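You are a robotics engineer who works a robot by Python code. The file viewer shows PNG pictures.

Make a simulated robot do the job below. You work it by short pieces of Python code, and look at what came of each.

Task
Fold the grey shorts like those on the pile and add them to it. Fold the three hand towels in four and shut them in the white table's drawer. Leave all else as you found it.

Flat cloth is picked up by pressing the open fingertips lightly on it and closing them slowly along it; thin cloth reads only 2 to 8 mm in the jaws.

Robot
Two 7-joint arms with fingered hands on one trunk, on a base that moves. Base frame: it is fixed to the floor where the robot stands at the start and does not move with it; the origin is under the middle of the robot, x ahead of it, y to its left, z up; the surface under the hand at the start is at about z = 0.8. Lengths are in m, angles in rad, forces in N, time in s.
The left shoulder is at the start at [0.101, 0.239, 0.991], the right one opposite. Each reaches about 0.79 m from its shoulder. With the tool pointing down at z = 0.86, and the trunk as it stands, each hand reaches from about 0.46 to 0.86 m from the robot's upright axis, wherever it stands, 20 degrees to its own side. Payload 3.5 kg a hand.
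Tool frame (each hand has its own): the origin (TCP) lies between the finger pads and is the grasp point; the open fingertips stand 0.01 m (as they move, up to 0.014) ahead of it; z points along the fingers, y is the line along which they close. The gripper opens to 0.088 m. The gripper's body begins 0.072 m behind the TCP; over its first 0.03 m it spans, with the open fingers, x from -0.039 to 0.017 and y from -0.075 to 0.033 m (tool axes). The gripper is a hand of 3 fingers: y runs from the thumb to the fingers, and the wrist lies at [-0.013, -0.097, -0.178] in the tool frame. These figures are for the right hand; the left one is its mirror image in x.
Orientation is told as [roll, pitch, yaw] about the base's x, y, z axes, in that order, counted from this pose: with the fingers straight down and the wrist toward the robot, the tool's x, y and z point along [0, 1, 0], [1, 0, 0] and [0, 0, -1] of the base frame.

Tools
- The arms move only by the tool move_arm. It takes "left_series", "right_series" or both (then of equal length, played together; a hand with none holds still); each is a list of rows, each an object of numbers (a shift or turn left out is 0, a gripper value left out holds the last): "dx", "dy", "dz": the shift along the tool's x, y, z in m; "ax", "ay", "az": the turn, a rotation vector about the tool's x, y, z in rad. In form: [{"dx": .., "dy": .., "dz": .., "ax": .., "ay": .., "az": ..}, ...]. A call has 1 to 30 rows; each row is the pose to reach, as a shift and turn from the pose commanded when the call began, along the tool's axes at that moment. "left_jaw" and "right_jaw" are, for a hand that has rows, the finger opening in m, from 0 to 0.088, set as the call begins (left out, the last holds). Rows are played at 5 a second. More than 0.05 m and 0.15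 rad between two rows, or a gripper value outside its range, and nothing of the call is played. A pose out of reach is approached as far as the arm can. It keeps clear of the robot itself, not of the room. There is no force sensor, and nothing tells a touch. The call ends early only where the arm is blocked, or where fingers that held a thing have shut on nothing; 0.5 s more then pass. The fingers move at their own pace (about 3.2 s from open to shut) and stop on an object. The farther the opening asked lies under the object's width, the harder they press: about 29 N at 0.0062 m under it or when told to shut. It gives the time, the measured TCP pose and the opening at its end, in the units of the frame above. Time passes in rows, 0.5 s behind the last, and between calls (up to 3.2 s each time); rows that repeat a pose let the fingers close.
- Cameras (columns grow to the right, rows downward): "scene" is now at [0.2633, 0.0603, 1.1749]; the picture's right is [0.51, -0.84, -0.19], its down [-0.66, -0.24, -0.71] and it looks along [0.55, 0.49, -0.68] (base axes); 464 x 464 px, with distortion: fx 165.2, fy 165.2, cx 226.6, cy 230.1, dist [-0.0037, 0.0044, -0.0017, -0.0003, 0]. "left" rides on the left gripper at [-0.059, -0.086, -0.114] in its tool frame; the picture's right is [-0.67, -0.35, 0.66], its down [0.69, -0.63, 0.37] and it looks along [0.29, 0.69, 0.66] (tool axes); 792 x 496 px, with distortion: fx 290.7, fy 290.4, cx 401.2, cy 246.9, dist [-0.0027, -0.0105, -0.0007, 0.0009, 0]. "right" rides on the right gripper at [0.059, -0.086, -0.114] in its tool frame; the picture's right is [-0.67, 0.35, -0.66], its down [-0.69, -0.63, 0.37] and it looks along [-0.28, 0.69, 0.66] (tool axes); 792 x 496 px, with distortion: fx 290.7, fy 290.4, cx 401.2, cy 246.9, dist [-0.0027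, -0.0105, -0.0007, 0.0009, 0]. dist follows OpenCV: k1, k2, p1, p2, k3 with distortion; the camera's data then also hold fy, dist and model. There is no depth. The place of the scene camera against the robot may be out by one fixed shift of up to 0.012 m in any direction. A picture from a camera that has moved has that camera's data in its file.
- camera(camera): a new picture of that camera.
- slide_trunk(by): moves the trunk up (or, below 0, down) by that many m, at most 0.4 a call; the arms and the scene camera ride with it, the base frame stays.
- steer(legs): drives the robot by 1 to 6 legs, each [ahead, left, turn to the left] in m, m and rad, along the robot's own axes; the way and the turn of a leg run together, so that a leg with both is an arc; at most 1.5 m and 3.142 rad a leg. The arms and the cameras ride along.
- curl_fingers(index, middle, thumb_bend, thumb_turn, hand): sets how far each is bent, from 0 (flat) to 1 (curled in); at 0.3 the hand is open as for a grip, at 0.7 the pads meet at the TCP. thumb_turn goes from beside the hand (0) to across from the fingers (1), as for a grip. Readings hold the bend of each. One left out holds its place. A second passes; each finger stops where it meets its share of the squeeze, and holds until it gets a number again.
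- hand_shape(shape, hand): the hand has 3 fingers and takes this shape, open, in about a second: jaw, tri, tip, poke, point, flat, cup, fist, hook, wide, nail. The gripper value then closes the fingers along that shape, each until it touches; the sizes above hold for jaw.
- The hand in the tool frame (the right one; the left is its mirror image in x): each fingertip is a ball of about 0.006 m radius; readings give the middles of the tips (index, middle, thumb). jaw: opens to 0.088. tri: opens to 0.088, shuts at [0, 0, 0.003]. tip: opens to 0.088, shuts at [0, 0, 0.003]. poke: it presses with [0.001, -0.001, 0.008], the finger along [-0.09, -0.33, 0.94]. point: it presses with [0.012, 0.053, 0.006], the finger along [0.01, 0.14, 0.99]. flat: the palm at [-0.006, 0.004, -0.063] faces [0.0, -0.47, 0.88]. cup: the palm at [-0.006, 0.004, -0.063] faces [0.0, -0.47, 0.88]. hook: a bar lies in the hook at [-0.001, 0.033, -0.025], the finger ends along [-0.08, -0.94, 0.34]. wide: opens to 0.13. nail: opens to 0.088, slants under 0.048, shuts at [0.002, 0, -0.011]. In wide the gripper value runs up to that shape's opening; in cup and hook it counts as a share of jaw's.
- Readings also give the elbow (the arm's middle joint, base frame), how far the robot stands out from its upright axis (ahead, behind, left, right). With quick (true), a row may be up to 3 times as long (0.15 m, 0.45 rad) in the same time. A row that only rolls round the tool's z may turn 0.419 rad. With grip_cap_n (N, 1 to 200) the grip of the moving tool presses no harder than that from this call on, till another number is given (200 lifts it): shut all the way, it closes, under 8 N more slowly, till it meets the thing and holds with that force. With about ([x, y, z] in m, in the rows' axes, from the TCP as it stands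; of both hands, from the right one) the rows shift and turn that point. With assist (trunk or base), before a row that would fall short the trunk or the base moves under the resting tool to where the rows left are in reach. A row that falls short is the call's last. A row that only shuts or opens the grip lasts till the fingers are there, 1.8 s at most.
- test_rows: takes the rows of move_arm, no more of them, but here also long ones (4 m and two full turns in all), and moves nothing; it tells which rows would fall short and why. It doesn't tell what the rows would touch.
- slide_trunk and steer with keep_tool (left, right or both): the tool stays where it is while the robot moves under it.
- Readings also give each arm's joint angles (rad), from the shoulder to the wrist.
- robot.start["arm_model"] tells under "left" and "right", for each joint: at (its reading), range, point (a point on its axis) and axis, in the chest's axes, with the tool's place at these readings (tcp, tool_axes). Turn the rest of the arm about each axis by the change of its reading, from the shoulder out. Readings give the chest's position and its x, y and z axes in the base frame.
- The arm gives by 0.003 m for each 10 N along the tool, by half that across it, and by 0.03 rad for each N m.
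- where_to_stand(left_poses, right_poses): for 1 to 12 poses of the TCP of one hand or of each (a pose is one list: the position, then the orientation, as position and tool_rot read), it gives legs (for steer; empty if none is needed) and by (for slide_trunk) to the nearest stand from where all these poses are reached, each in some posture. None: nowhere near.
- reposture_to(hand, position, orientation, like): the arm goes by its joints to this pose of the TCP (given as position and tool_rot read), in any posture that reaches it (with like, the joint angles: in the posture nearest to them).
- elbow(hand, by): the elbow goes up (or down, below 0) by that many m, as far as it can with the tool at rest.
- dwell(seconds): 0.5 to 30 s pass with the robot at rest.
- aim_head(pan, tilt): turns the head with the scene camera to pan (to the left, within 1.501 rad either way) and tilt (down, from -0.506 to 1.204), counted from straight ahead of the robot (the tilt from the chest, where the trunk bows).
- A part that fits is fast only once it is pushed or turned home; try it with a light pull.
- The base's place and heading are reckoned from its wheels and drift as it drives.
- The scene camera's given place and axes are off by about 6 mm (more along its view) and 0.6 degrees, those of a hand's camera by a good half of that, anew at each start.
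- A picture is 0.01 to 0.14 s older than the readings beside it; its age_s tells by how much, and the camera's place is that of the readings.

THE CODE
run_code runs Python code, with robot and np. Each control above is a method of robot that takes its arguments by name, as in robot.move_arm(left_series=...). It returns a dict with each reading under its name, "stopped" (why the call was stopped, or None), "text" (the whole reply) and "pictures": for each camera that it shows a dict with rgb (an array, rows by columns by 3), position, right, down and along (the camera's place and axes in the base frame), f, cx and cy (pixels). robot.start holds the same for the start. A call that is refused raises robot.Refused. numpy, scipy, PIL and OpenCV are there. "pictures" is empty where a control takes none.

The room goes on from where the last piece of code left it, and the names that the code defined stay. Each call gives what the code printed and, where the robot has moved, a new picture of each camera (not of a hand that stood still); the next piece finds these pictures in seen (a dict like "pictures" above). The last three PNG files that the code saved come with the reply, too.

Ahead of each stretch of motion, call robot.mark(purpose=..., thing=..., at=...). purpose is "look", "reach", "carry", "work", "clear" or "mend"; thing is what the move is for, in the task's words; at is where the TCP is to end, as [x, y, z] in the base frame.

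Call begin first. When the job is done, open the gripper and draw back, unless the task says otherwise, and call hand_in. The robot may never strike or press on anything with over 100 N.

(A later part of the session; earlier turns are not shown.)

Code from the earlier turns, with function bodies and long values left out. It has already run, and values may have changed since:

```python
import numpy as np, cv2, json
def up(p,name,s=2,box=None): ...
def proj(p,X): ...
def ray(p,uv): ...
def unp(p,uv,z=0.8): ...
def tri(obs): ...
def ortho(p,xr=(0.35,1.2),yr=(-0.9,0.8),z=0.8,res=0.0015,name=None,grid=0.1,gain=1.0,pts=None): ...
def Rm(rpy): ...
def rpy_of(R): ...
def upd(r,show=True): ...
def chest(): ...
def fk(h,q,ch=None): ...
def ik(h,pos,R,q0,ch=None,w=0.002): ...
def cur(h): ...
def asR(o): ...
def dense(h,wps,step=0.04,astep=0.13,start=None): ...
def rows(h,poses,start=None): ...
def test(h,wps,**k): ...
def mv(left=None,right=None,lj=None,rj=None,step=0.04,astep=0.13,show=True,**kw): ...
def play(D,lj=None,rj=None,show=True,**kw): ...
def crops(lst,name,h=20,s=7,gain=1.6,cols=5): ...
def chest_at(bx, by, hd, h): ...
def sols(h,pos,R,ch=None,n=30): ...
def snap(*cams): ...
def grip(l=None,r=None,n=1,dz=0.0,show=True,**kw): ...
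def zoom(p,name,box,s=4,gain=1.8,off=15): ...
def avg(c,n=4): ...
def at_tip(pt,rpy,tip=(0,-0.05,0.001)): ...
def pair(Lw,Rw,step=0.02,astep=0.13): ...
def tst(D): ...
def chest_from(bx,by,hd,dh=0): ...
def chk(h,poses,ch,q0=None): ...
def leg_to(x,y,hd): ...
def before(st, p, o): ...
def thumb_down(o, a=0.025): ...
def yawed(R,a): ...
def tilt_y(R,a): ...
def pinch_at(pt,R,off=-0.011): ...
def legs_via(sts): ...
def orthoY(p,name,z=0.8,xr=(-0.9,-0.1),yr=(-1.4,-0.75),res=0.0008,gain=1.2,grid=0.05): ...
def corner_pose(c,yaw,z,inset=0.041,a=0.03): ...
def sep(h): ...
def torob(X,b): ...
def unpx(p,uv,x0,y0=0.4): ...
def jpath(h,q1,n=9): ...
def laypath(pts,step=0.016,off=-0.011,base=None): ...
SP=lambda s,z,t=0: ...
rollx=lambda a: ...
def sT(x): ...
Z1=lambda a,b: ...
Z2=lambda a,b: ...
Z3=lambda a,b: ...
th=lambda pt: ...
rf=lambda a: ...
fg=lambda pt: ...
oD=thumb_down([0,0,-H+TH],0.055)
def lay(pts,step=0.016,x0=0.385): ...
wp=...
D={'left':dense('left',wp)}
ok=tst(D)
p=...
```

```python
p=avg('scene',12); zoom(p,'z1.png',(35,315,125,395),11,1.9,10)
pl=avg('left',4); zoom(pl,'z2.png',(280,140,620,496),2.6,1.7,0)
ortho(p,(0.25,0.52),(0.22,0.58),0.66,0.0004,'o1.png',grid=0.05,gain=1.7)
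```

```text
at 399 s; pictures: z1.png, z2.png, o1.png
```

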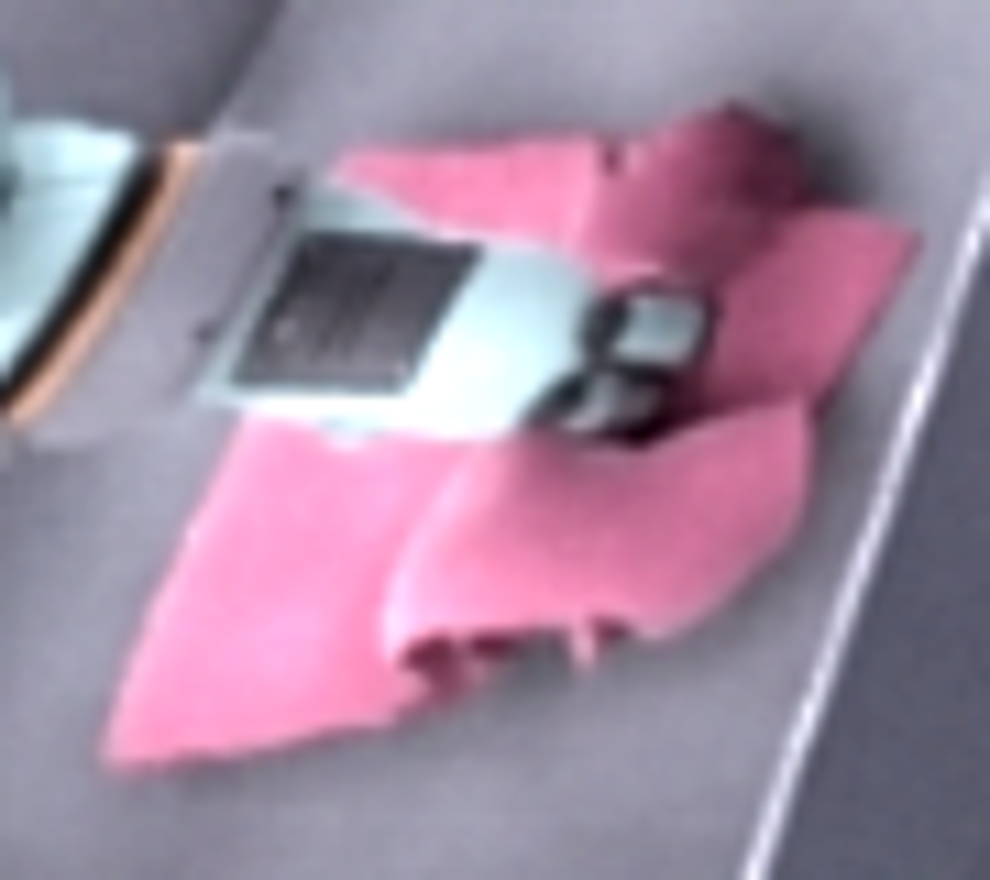

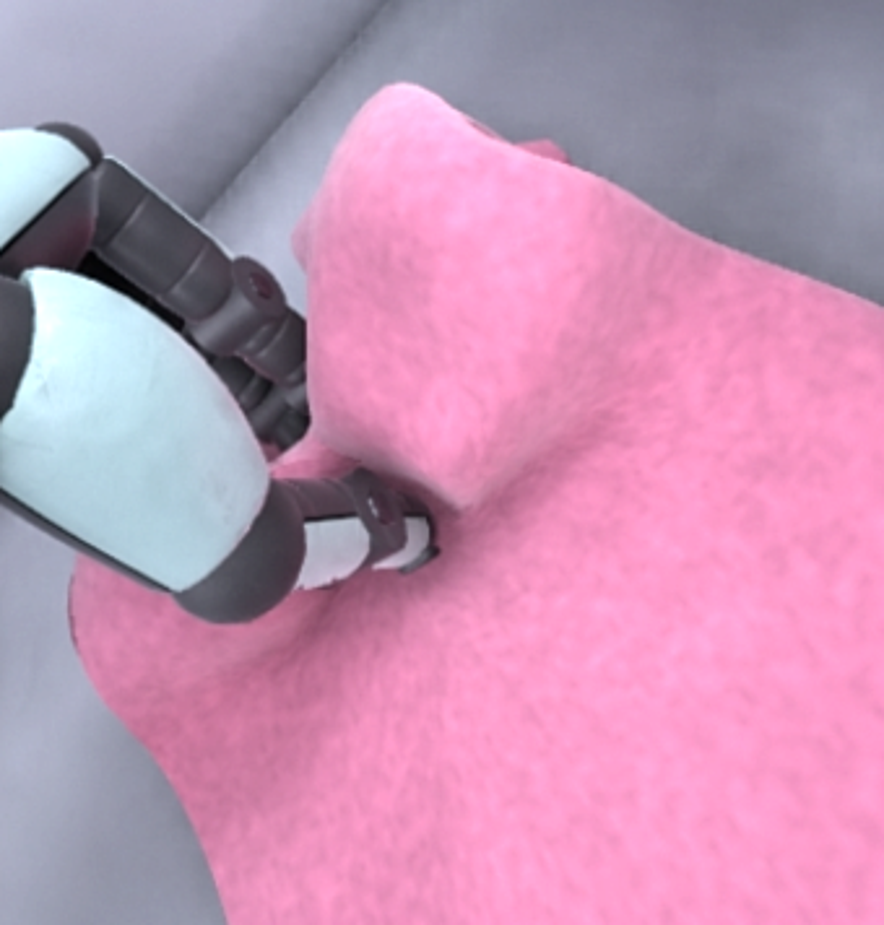

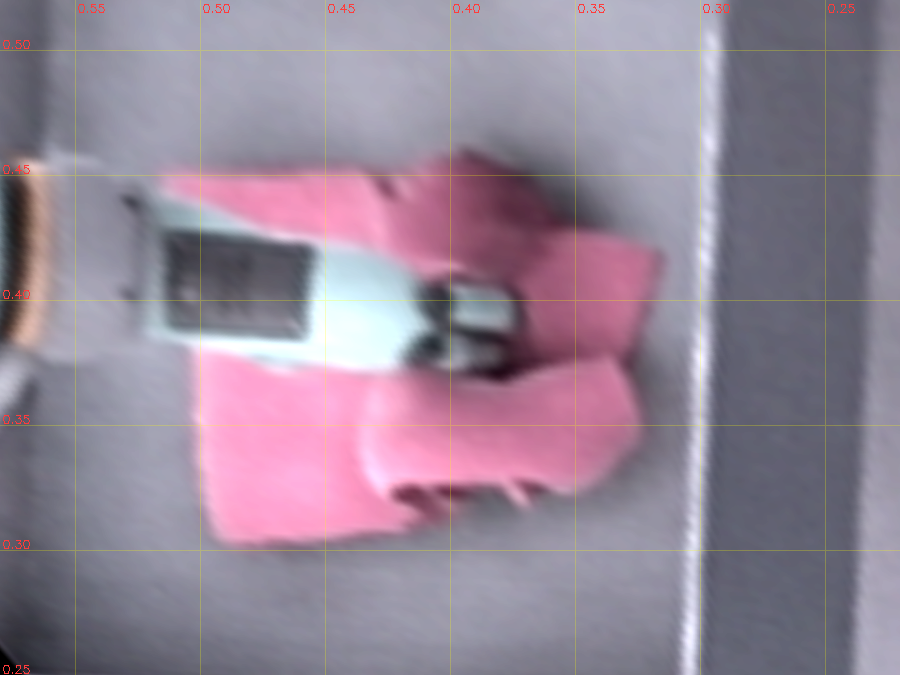

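```python
robot.mark(purpose='clear',thing='pink hand towel',at=[0.40,0.37,0.86])
r=robot.move_arm(left_series=[{'dz':-0.003},{'dz':-0.005}]+[{'dz':-0.005,'dy':-0.0005*i} for i in range(10)],left_jaw=0.085);upd(r)
pc,Rc=cur('left')
mv(left=[(pc+[0,0,0.03],Rc,0.012),(pc+[0.01,0.0,0.17],Rc,0.035)])
p=avg('scene',8); zoom(p,'z1.png',(35,315,125,395),11,1.9,10)
pl=avg('left',4); ortho(pl,(0.25,0.52),(0.22,0.58),0.665,0.0004,'o1.png',grid=0.05,gain=1.5)
```

```text
t 401.8 stopped None
  left [0.3837, 0.3773, 0.6671] [0.004, -0.038, -1.62] gap 0.0784 q [-0.082, 1.367, -0.738, 1.497, 2.588, -1.005, -1.991] elb [0.234, 0.47, 1.078]
  right [0.8221, -0.2852, 0.991] [0.0, 0.011, 0.297] gap 0.0495 q [1.335, 0.901, -0.953, 1.306, 1.566, -1.285, 0.707] elb [0.483, -0.464, 1.141]
  base [0.1731, -0.061, -0.034] trunk [-0.239, 0.216] chest [0.1816, -0.0595, 1.1625] [0.9915, -0.0344, -0.1257] out [0.72, 0.26, 0.61, 0.46]
t 403.9 stopped None
  left [0.3952, 0.3775, 0.8344] [0.003, -0.047, -1.621] gap 0.0798 q [-0.881, 1.634, 0.257, 1.868, 2.714, -1.168, -1.731] elb [0.195, 0.478, 1.199]
  right [0.822, -0.2847, 0.9913] [0.0, 0.011, 0.297] gap 0.0495 q [1.33, 0.899, -0.948, 1.304, 1.564, -1.288, 0.705] elb [0.482, -0.464, 1.14]
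  base [0.1731, -0.061, -0.034] trunk [-0.239, 0.216] chest [0.1814, -0.0589, 1.1631] [0.9916, -0.0346, -0.125] out [0.72, 0.26, 0.61, 0.46]
at 404 s; pictures: scene, right, left, z1.png, o1.png
```

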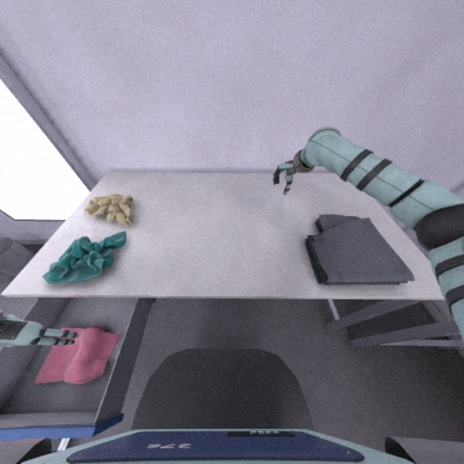

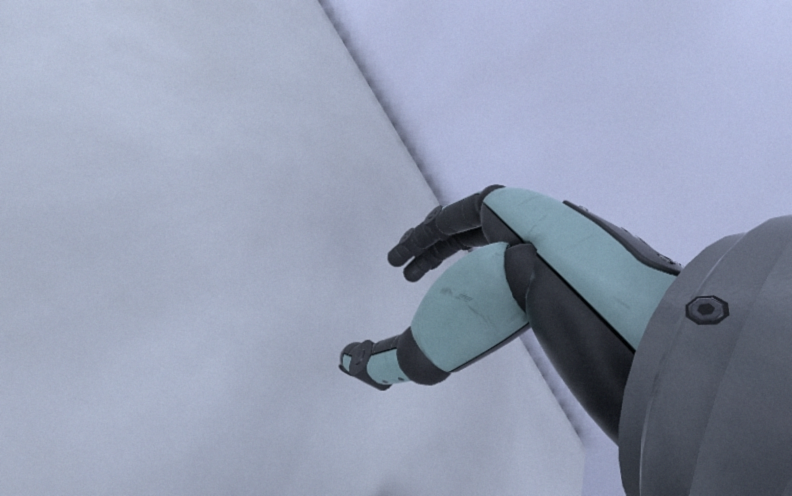

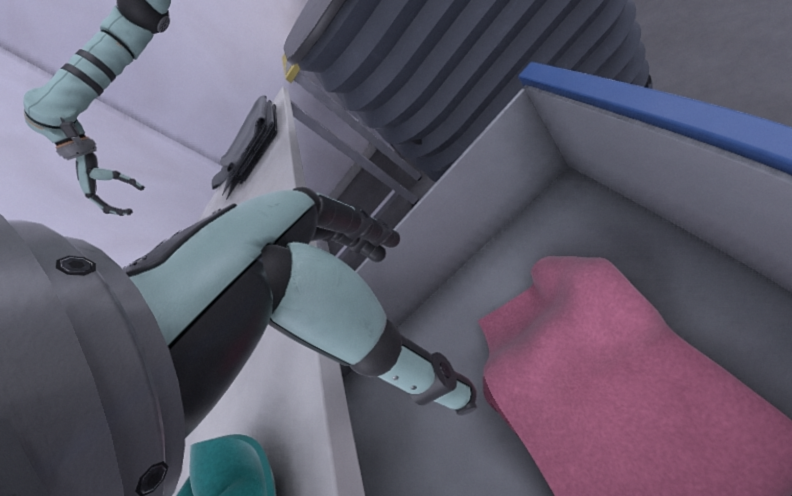

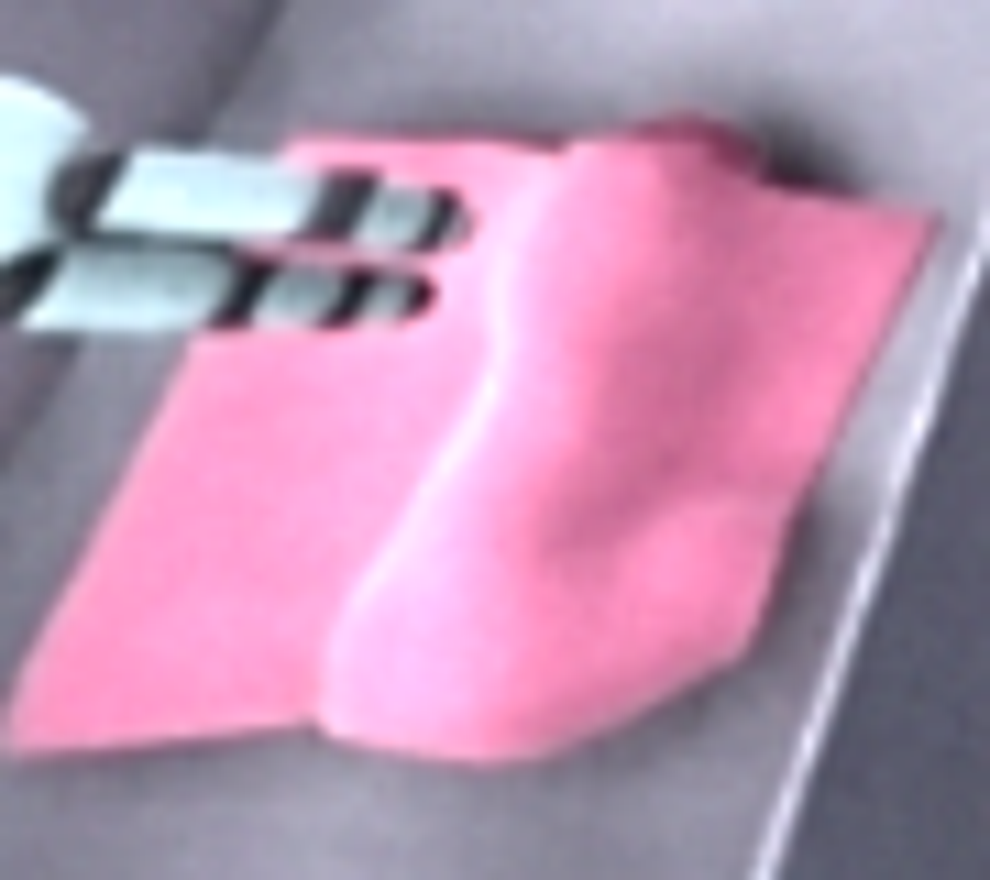

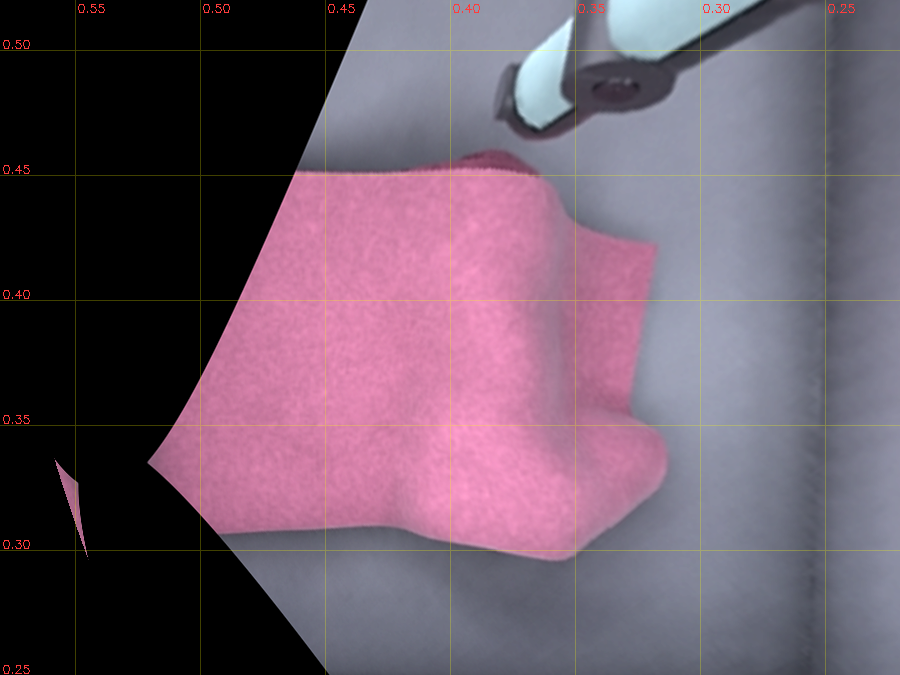

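```python
oK=tilt_y(oD,0.4)
ft=lambda y,z:(np.array([0.382,y,z])-oK@np.array([0,0.016,0.003]),oK)
wp=[ft(0.425,0.73)+(0.03,),ft(0.432,0.68)+(0.018,),ft(0.434,0.6605)+(0.007,),ft(0.476,0.6605)+(0.007,),ft(0.472,0.69)+(0.015,),(np.array([0.395,0.38,0.83]),oD,0.035)]
D={'left':dense('left',wp)}
ok=tst(D);print(len(D['left']),ok)
if ok:
    robot.mark(purpose='mend',thing='pink hand towel',at=wp[3][0].round(3).tolist())
    play(D,lj=0.02)
    p=avg('scene',8); zoom(p,'z1.png',(25,315,125,395),10,1.9,10)
    pl=avg('left',4); ortho(pl,(0.25,0.52),(0.22,0.58),0.665,0.0004,'o1.png',grid=0.05,gain=1.5)
```

```text
23 True
t 409.0 stopped None
  left [0.3942, 0.3807, 0.8306] [-0.005, -0.051, -1.623] gap 0.0202 q [-0.768, 1.503, 0.25, 1.855, 2.613, -1.309, -1.581] elb [0.174, 0.478, 1.167]
  right [0.8219, -0.2846, 0.9913] [0.0, 0.011, 0.297] gap 0.0495 q [1.333, 0.901, -0.946, 1.307, 1.566, -1.292, 0.707] elb [0.483, -0.464, 1.139]
  base [0.1731, -0.061, -0.034] trunk [-0.239, 0.216] chest [0.1815, -0.0588, 1.1619] [0.9914, -0.0345, -0.1261] out [0.72, 0.26, 0.61, 0.46]
at 409 s; pictures: scene, left, z1.png, o1.png
```

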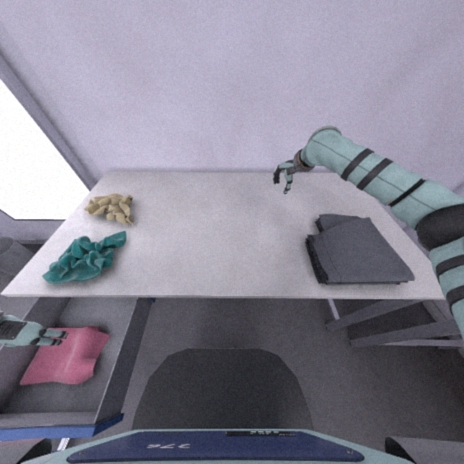

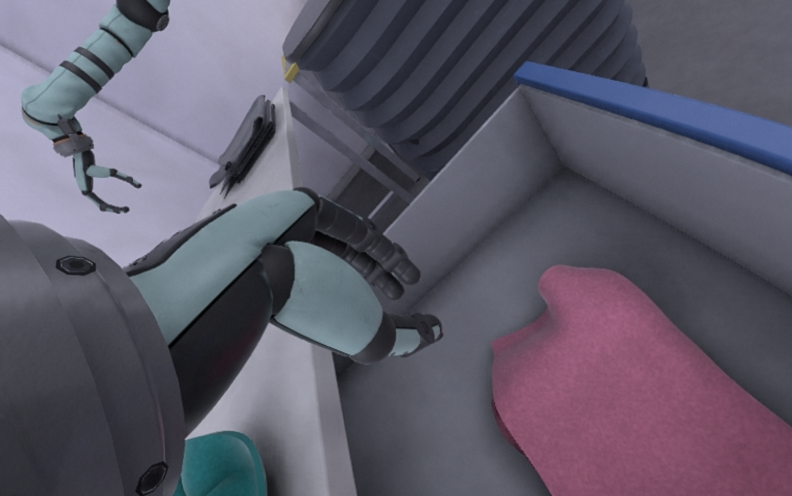

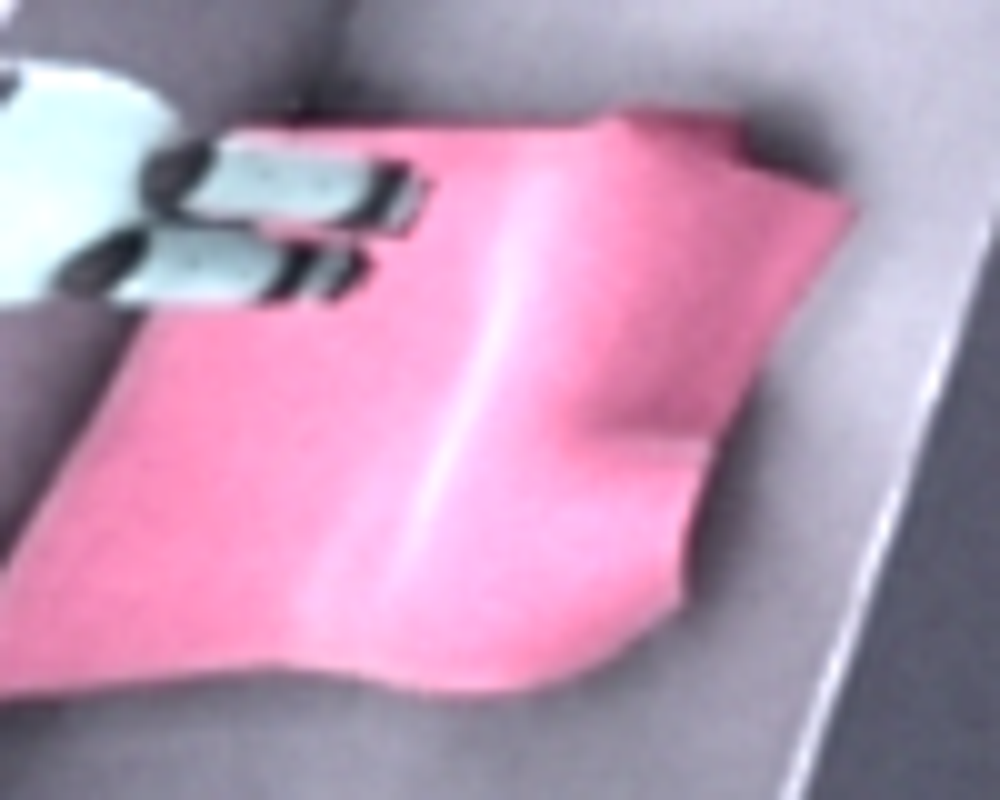

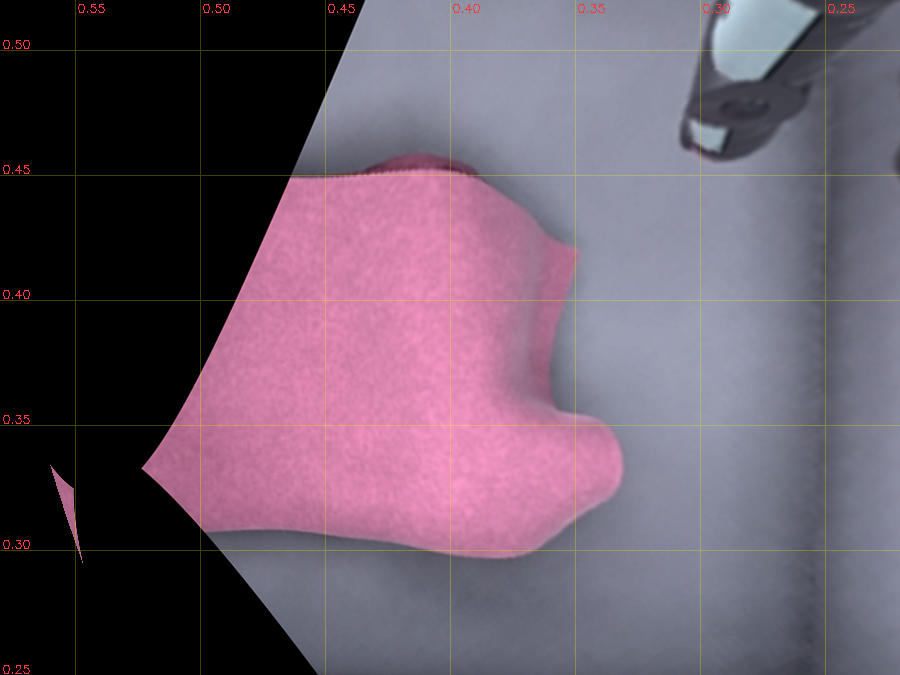

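```python
oK=tilt_y(oD,0.5)
wp=[ft(0.455,0.73)+(0.03,),ft(0.462,0.68)+(0.018,),ft(0.464,0.6605)+(0.007,),ft(0.512,0.6605)+(0.007,)]
D={'left':dense('left',wp)}
ok=tst(D);print(len(D['left']),ok)
if ok:
    robot.mark(purpose='mend',thing='pink hand towel',at=wp[3][0].round(3).tolist())
    play(D)
    p=avg('scene',8); zoom(p,'z1.png',(15,315,125,395),9,1.9,10)
    ortho(p,(0.25,0.52),(0.26,0.62),0.66,0.0004,'o1.png',grid=0.05,gain=1.7)
```

```text
18 True
t 413.1 stopped None
  left [0.3838, 0.522, 0.6722] [-0.026, 0.433, -1.628] gap 0.0196 q [-0.29, 1.258, -0.262, 1.381, 1.936, -1.124, -1.66] elb [0.195, 0.465, 1.063]
  right [0.822, -0.2858, 0.9908] [0.0, 0.011, 0.297] gap 0.0495 q [1.333, 0.901, -0.946, 1.306, 1.566, -1.29, 0.707] elb [0.483, -0.464, 1.139]
  base [0.1731, -0.061, -0.034] trunk [-0.239, 0.216] chest [0.1816, -0.0603, 1.162] [0.9914, -0.0343, -0.1262] out [0.72, 0.26, 0.65, 0.47]
at 413 s; pictures: scene, left, z1.png, o1.png
```

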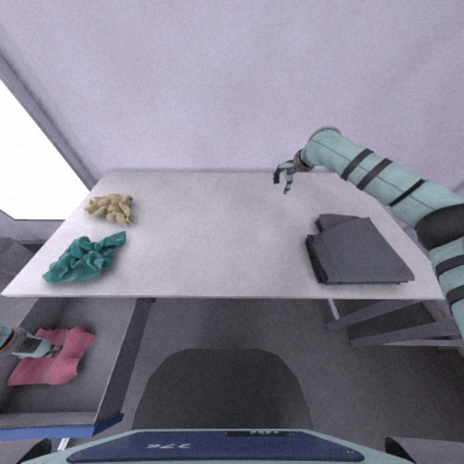

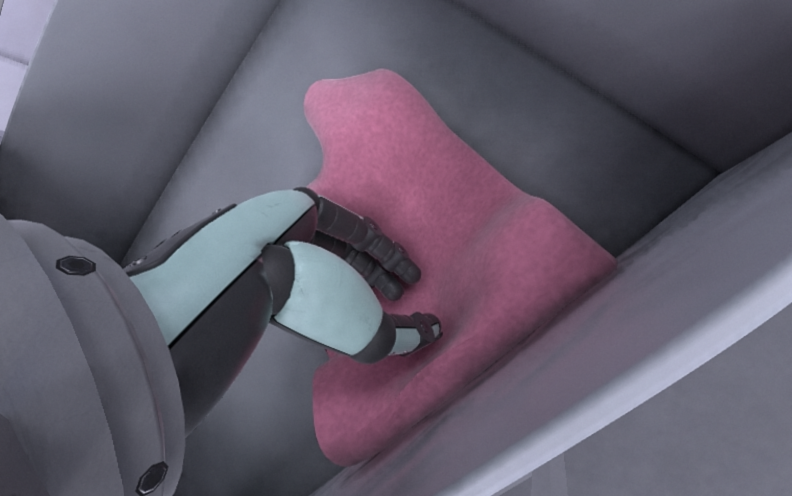

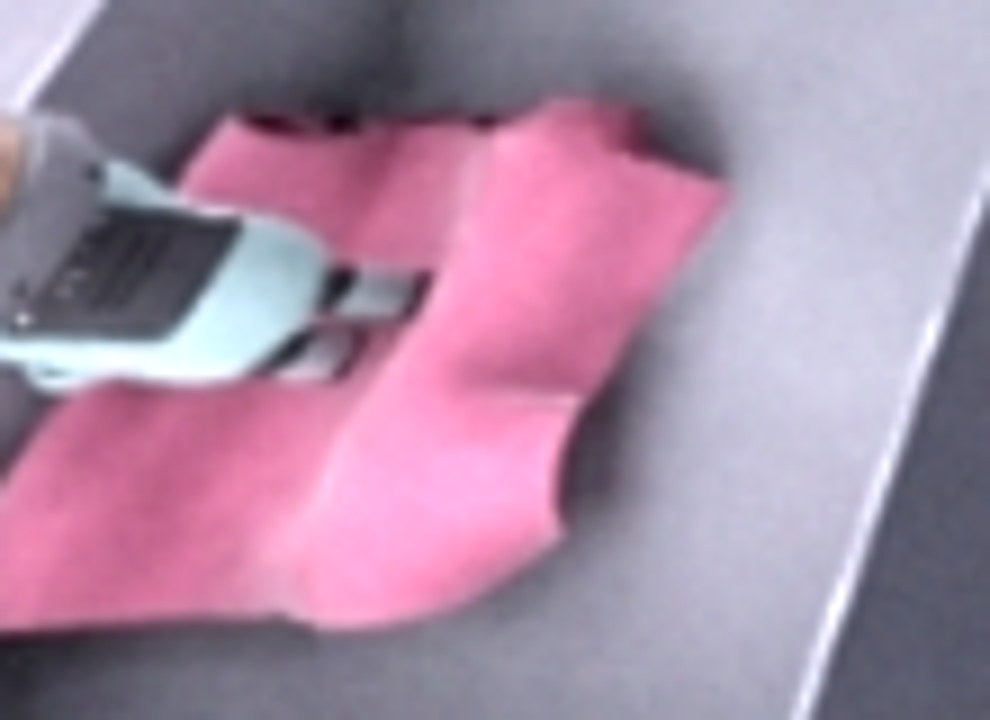

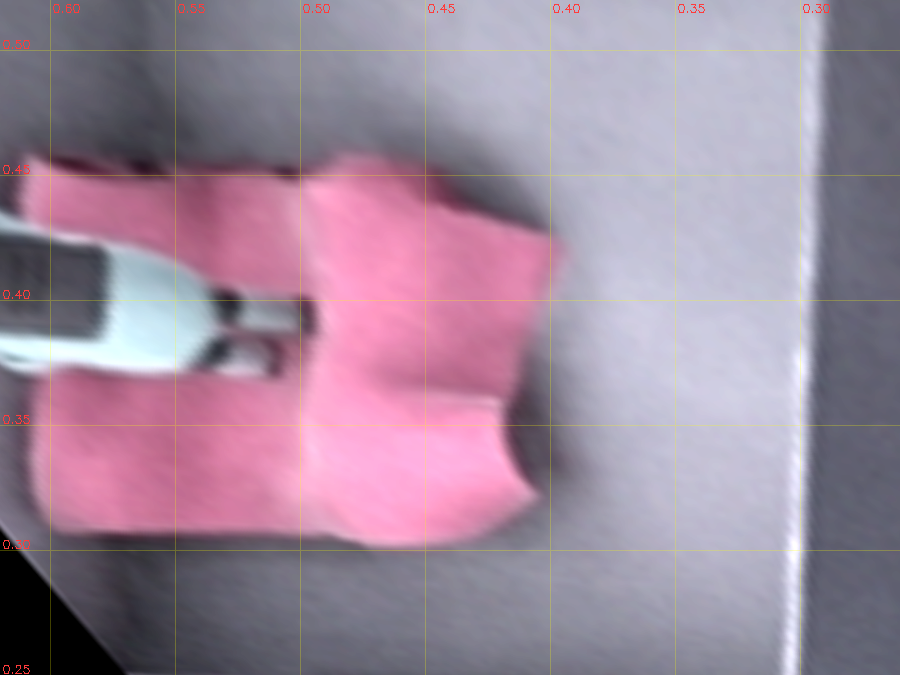

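```python
oK2=tilt_y(oD,0.3)
ft2=lambda y,z:(np.array([0.385,y,z])-oK2@np.array([0,0.016,0.003]),oK2)
wp=[ft(0.47,0.6605)+(0.01,),ft2(0.392,0.6605)+(0.01,),ft2(0.398,0.69)+(0.012,),(np.array([0.385,0.425,0.735]),oD,0.015)]
D={'left':dense('left',wp)}
ok=tst(D);print(len(D['left']),ok)
if ok:
    robot.mark(purpose='mend',thing='pink hand towel',at=wp[-1][0].round(3).tolist())
    play(D)
    p=avg('scene',8)
    ortho(p,(0.25,0.52),(0.22,0.58),0.66,0.0004,'o1.png',grid=0.05,gain=1.7)
    pl=avg('left',4); ortho(pl,(0.25,0.52),(0.22,0.58),0.665,0.0004,'o2.png',grid=0.05,gain=1.5)
```

```text
18 True
t 417.8 stopped None
  left [0.3854, 0.4255, 0.7312] [0.007, -0.047, -1.623] gap 0.0205 q [-0.4, 1.295, -0.126, 1.503, 2.51, -1.415, -1.744] elb [0.181, 0.469, 1.082]
  right [0.8223, -0.2843, 0.9911] [0.0, 0.011, 0.297] gap 0.0495 q [1.333, 0.901, -0.946, 1.307, 1.566, -1.292, 0.707] elb [0.483, -0.464, 1.139]
  base [0.1731, -0.061, -0.034] trunk [-0.239, 0.216] chest [0.1821, -0.0586, 1.1619] [0.9913, -0.0345, -0.1267] out [0.72, 0.26, 0.65, 0.46]
at 418 s; pictures: scene, left, o1.png, o2.png
```

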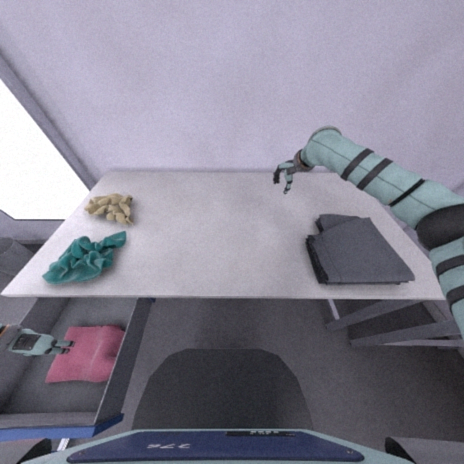

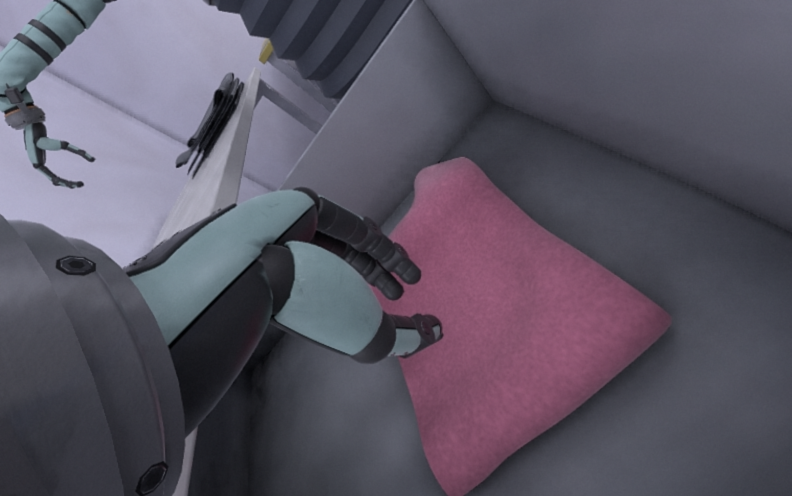

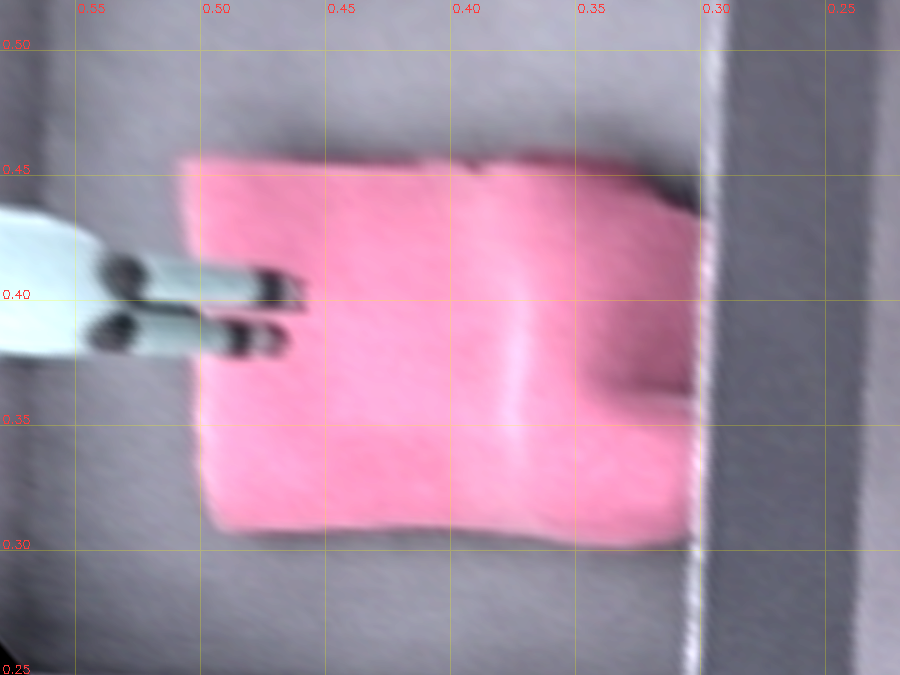

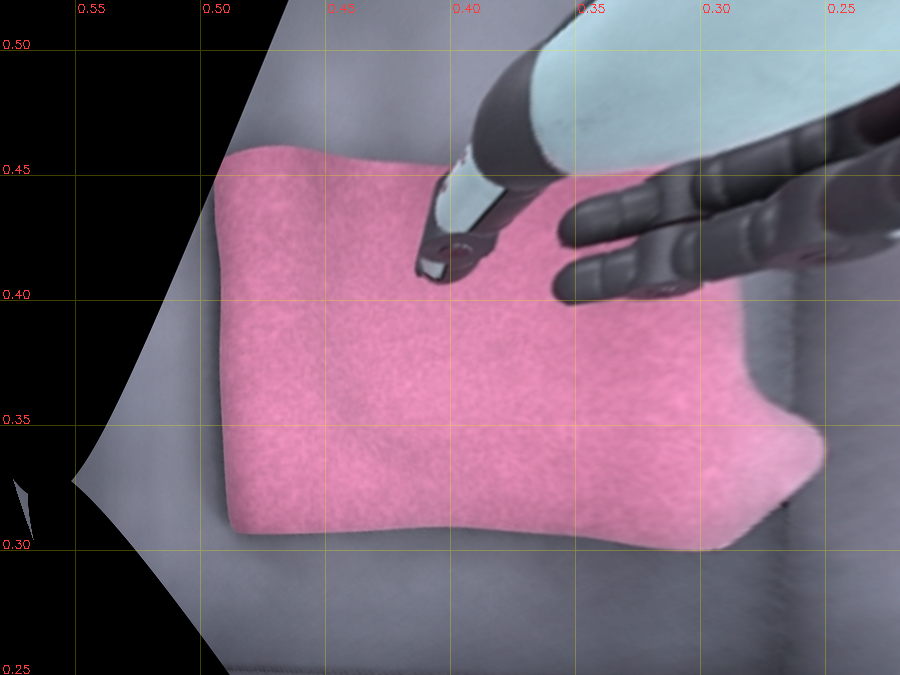

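```python
tp=np.array([0.383,0.438,0.6615])
robot.mark(purpose='mend',thing='pink hand towel',at=tp.tolist())
mv(left=[(tp+[0,0,0.045],oD,0.006),(tp+[0,0,0.012],oD,0.011),(tp,oD,0.005)],lj=0.068)
grip(l=0,n=13,dz=0.002)
print(sep('left'))
off=sep('left')[1]
wp=lay([(0.44,0.70,0.0),(0.41,0.755,-0.1),(0.375,0.805,-0.2)],0.018)
D={'left':dense('left',wp)}
ok=tst(D);print(len(D['left']),ok)
if ok and sep('left')[0]>0.018:
    play(D);print(sep('left'))
p=avg('scene',8); zoom(p,'z1.png',(15,295,135,395),8,1.9,10)
```

```text
t 420.5 stopped None
  left [0.3828, 0.4373, 0.6651] [-0.002, -0.052, -1.618] gap 0.066 q [-0.206, 1.119, -0.246, 1.213, 2.435, -1.504, -1.831] elb [0.2, 0.448, 1.023]
  right [0.822, -0.2855, 0.9907] [0.0, 0.011, 0.297] gap 0.0495 q [1.333, 0.899, -0.948, 1.306, 1.566, -1.29, 0.705] elb [0.483, -0.464, 1.139]
  base [0.1731, -0.061, -0.034] trunk [-0.239, 0.216] chest [0.1815, -0.0599, 1.162] [0.9914, -0.0343, -0.126] out [0.72, 0.26, 0.66, 0.46]
t 426.1 stopped None
  left [0.3838, 0.4369, 0.6648] [-0.002, -0.056, -1.614] gap 0.0076 q [-0.199, 1.114, -0.246, 1.203, 2.442, -1.513, -1.831] elb [0.201, 0.448, 1.022]
  right [0.822, -0.2862, 0.9908] [0.002, 0.009, 0.297] gap 0.0495 q [1.333, 0.901, -0.948, 1.306, 1.566, -1.29, 0.707] elb [0.483, -0.464, 1.139]
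  base [0.1731, -0.061, -0.034] trunk [-0.239, 0.216] chest [0.1816, -0.0608, 1.162] [0.9914, -0.0343, -0.1262] out [0.72, 0.26, 0.66, 0.47]
(0.0229, -0.0034)
10 True
t 428.6 stopped None
  left [0.3823, 0.3729, 0.8007] [0.007, -0.253, -1.628] gap 0.0041 q [-0.56, 1.299, 0.101, 1.689, 2.717, -1.574, -1.597] elb [0.158, 0.469, 1.101]
  right [0.822, -0.2845, 0.9911] [0.0, 0.011, 0.297] gap 0.0495 q [1.333, 0.901, -0.948, 1.306, 1.566, -1.29, 0.707] elb [0.483, -0.464, 1.139]
  base [0.1731, -0.061, -0.034] trunk [-0.239, 0.216] chest [0.1816, -0.0588, 1.1621] [0.9914, -0.0345, -0.1261] out [0.72, 0.26, 0.62, 0.46]
  OFF left [-0.0013  0.0012 -0.0052] 0.007
(0.0215, -0.0031)
at 429 s; pictures: scene, left, z1.png
```

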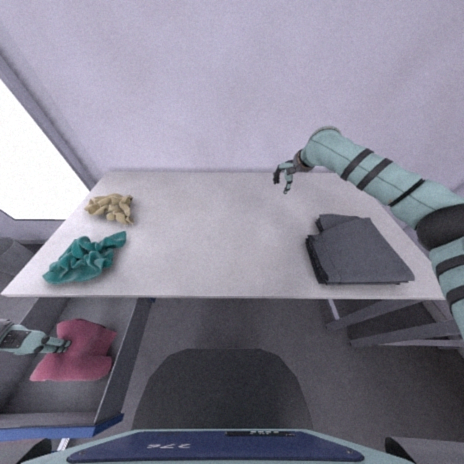

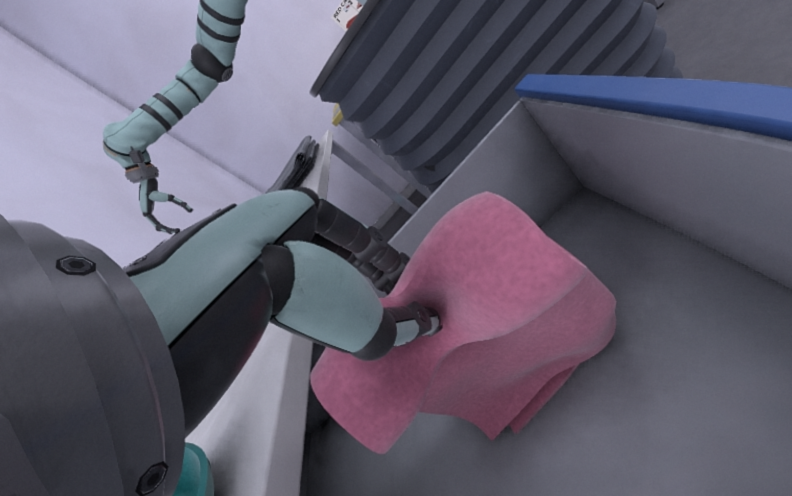

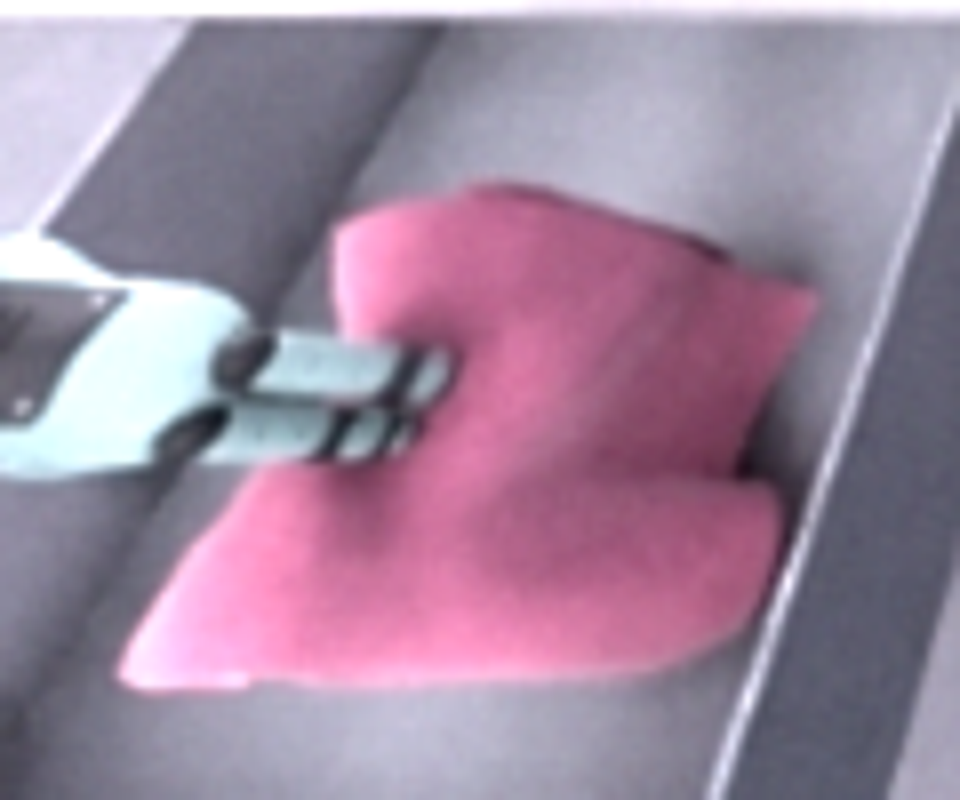

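```python
pl=avg('left',5); zoom(pl,'z2.png',(380,240,640,470),4,1.9,0)
Z1=lambda a,b:(15+a/8-0.5,295+b/8-0.5)
print(tri([(p,Z1(818,290)),(pl,(515,432))]))
for z in (0.65,0.67,0.69): print(z,unp(pl,(491,438),z),unp(pl,(515,432),z),unp(pl,(580,368),z),unp(p,Z1(818,290),z))
```

```text
(array([0.4477, 0.3633, 0.5989]), [0.0016, 0.0016])
0.65 [[0.4493 0.3788 0.65  ]] [[0.4282 0.3856 0.65  ]] [[0.3586 0.3773 0.65  ]] [[0.4377 0.3337 0.65  ]]
0.67 [[0.4392 0.388  0.67  ]] [[0.4199 0.3942 0.67  ]] [[0.3561 0.3867 0.67  ]] [[0.4344 0.3223 0.67  ]]
0.69 [[0.4292 0.3972 0.69  ]] [[0.4116 0.4029 0.69  ]] [[0.3536 0.396  0.69  ]] [[0.4311 0.311  0.69  ]]
at 430 s; pictures: z2.png
```

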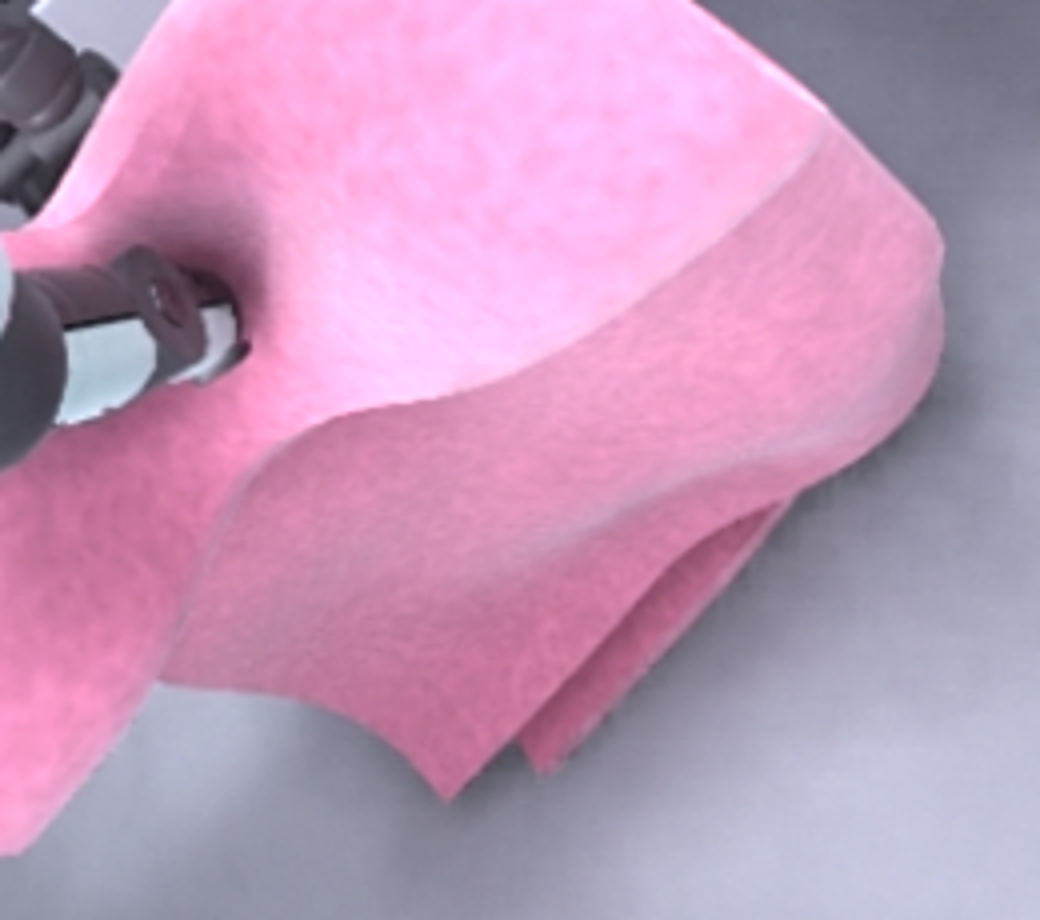

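```python
wp=lay([(0.36,0.84,-0.2),(0.345,0.875,-0.2)],0.015)
D={'left':dense('left',wp)}
ok=tst(D);print(len(D['left']),ok)
if ok:
    play(D);print(sep('left'))
p=avg('scene',8); zoom(p,'z1.png',(15,285,135,395),8,1.9,10)
pl=avg('left',5); zoom(pl,'z2.png',(330,170,690,496),3,1.9,0)
```

```text
6 True
t 431.2 stopped None
  left [0.3819, 0.3416, 0.8767] [0.007, -0.258, -1.62] gap 0.0039 q [-0.78, 1.309, 0.433, 1.939, 2.756, -1.583, -1.395] elb [0.1319, 0.468, 1.135]
  right [0.8221, -0.2845, 0.9911] [0.0, 0.011, 0.297] gap 0.0495 q [1.332, 0.899, -0.948, 1.304, 1.564, -1.288, 0.705] elb [0.483, -0.463, 1.14]
  base [0.1731, -0.061, -0.034] trunk [-0.239, 0.216] chest [0.1815, -0.0589, 1.1628] [0.9915, -0.0345, -0.1254] out [0.72, 0.26, 0.61, 0.46]
(0.0215, -0.0031)
at 432 s; pictures: scene, left, z1.png, z2.png
```

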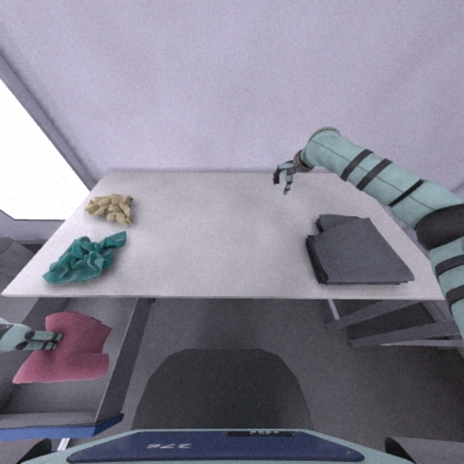

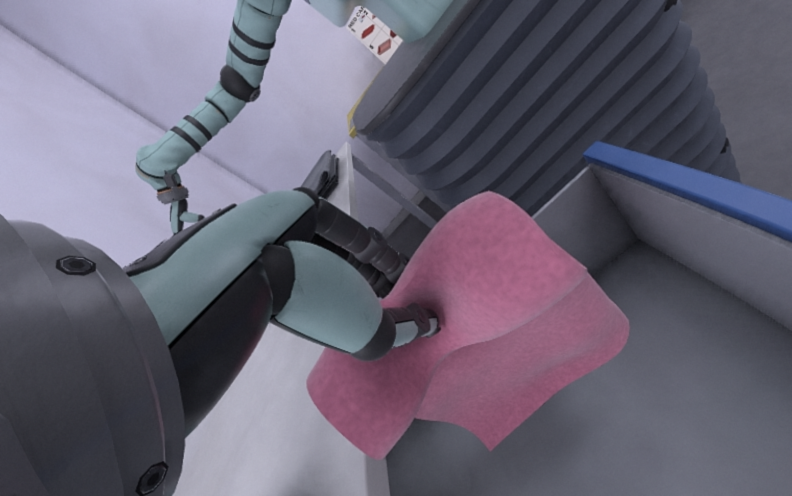

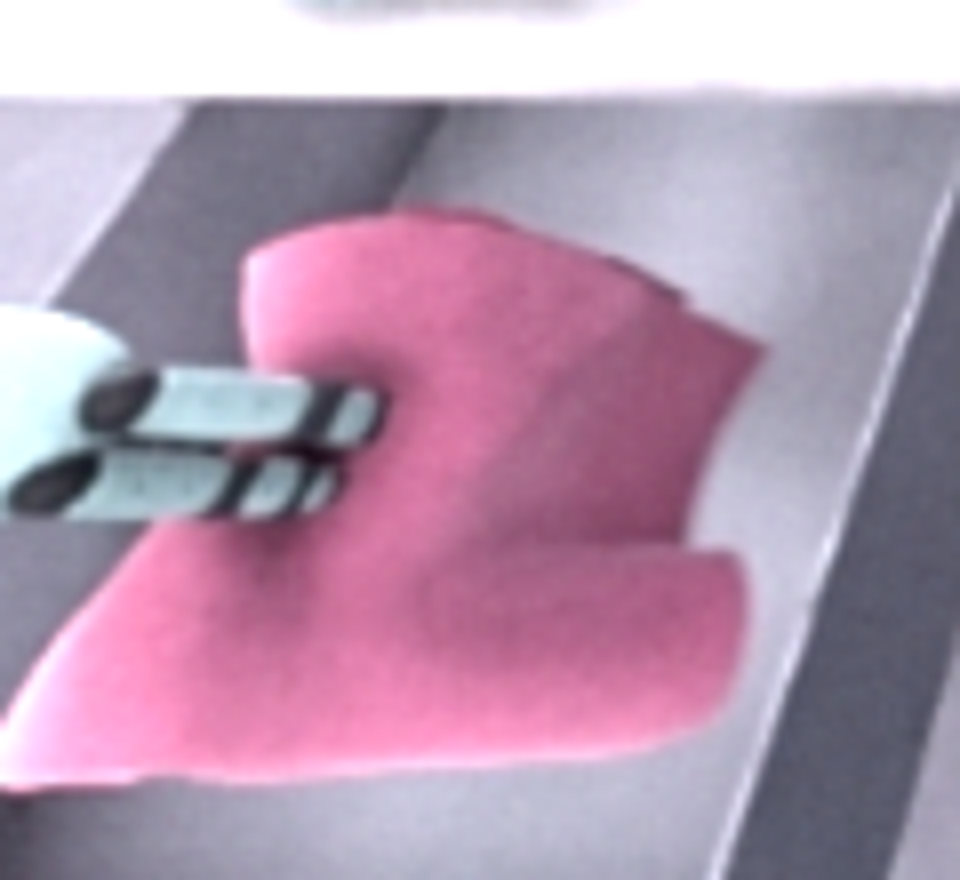

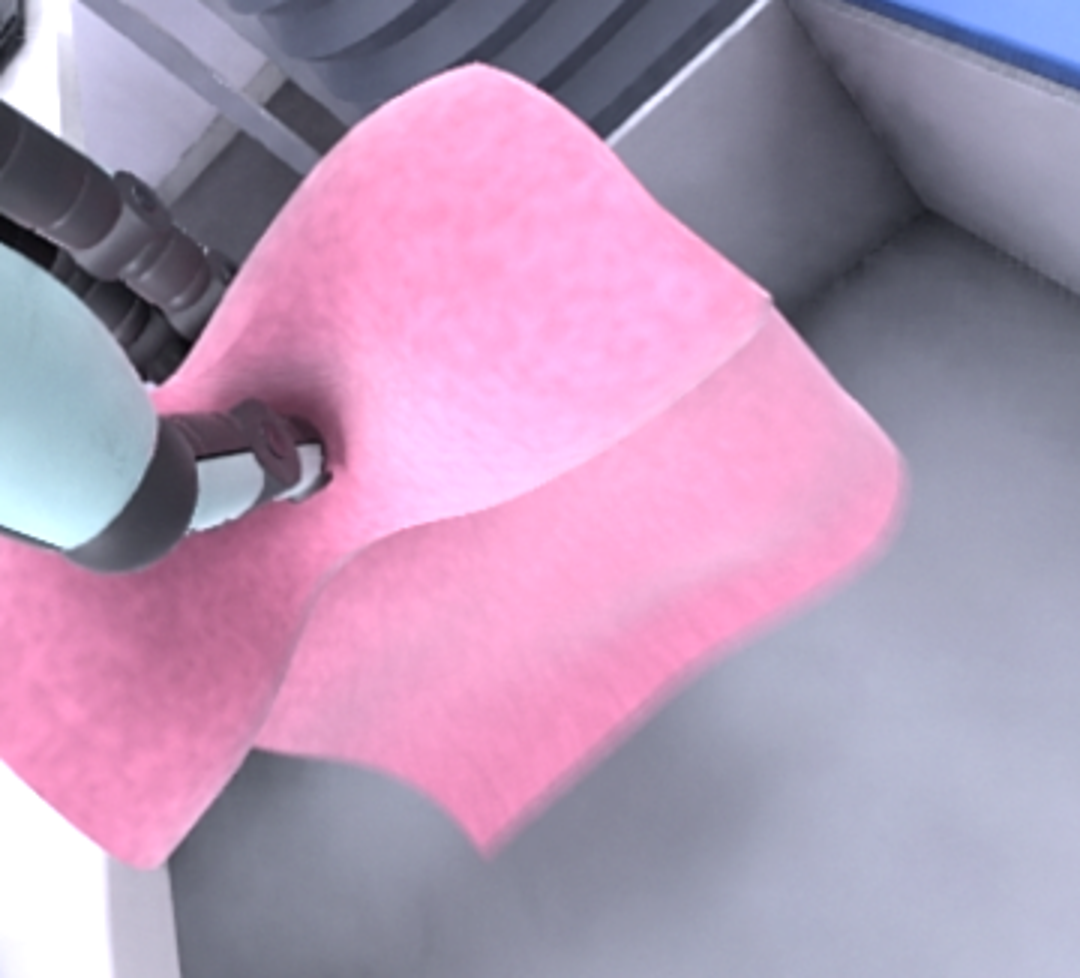

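```python
wp=lay([(0.29,0.83,-0.35)],0.02,0.428)+lay([(0.30,0.805,-0.45),(0.385,0.778,-0.45),(0.41,0.755,-0.35)],0.016,0.428)
D={'left':dense('left',wp)}
ok=tst(D);print(len(D['left']),ok)
chk('left',[w[:2] for w in wp],chest())
if ok:
    robot.mark(purpose='carry',thing='pink hand towel',at=[0.43,0.46,0.665])
    play(D);print(sep('left'))
    p=avg('scene',8); zoom(p,'z1.png',(15,285,135,395),8,1.9,10)
    pl=avg('left',5); zoom(pl,'z2.png',(330,170,690,496),3,1.9,0)
```

```text
left hand would fall short: row 13 (row 13: joint 5 at its end (1 is at the shoulder); short by 0.004 m and 0.0 rad; another posture of the arm reaches the last pose; with assist the robot looks for a place from which the rows are in reach)
left fingertips at the last pose, as now bent (base frame): [[0.424, 0.399, 0.755], [0.439, 0.397, 0.756], [0.429, 0.42, 0.749]]
16 False
  left [0.422 0.287 0.831] err 0.000 0.00 marg 0.17 [-0.38  1.17  0.07  1.84  2.69 -1.58 -1.34] elb [0.17 0.46 1.06]
  left [0.423 0.297 0.807] err 0.000 0.00 marg 0.07 [-0.3   1.1   0.    1.66  2.79 -1.72 -1.41] elb [0.18 0.45 1.03]
  left [0.427 0.382 0.78 ] err 0.006 0.03 marg 0.05 [-0.14  0.85  0.28  1.28  2.81 -2.36 -1.12] elb [0.2  0.41 0.97]
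  left [0.428 0.407 0.756] err 0.000 0.00 marg 0.12 [-0.07  0.87  0.27  1.14  2.74 -2.41 -1.18] elb [0.22 0.41 0.97]
at 433 s; pictures: scene
```

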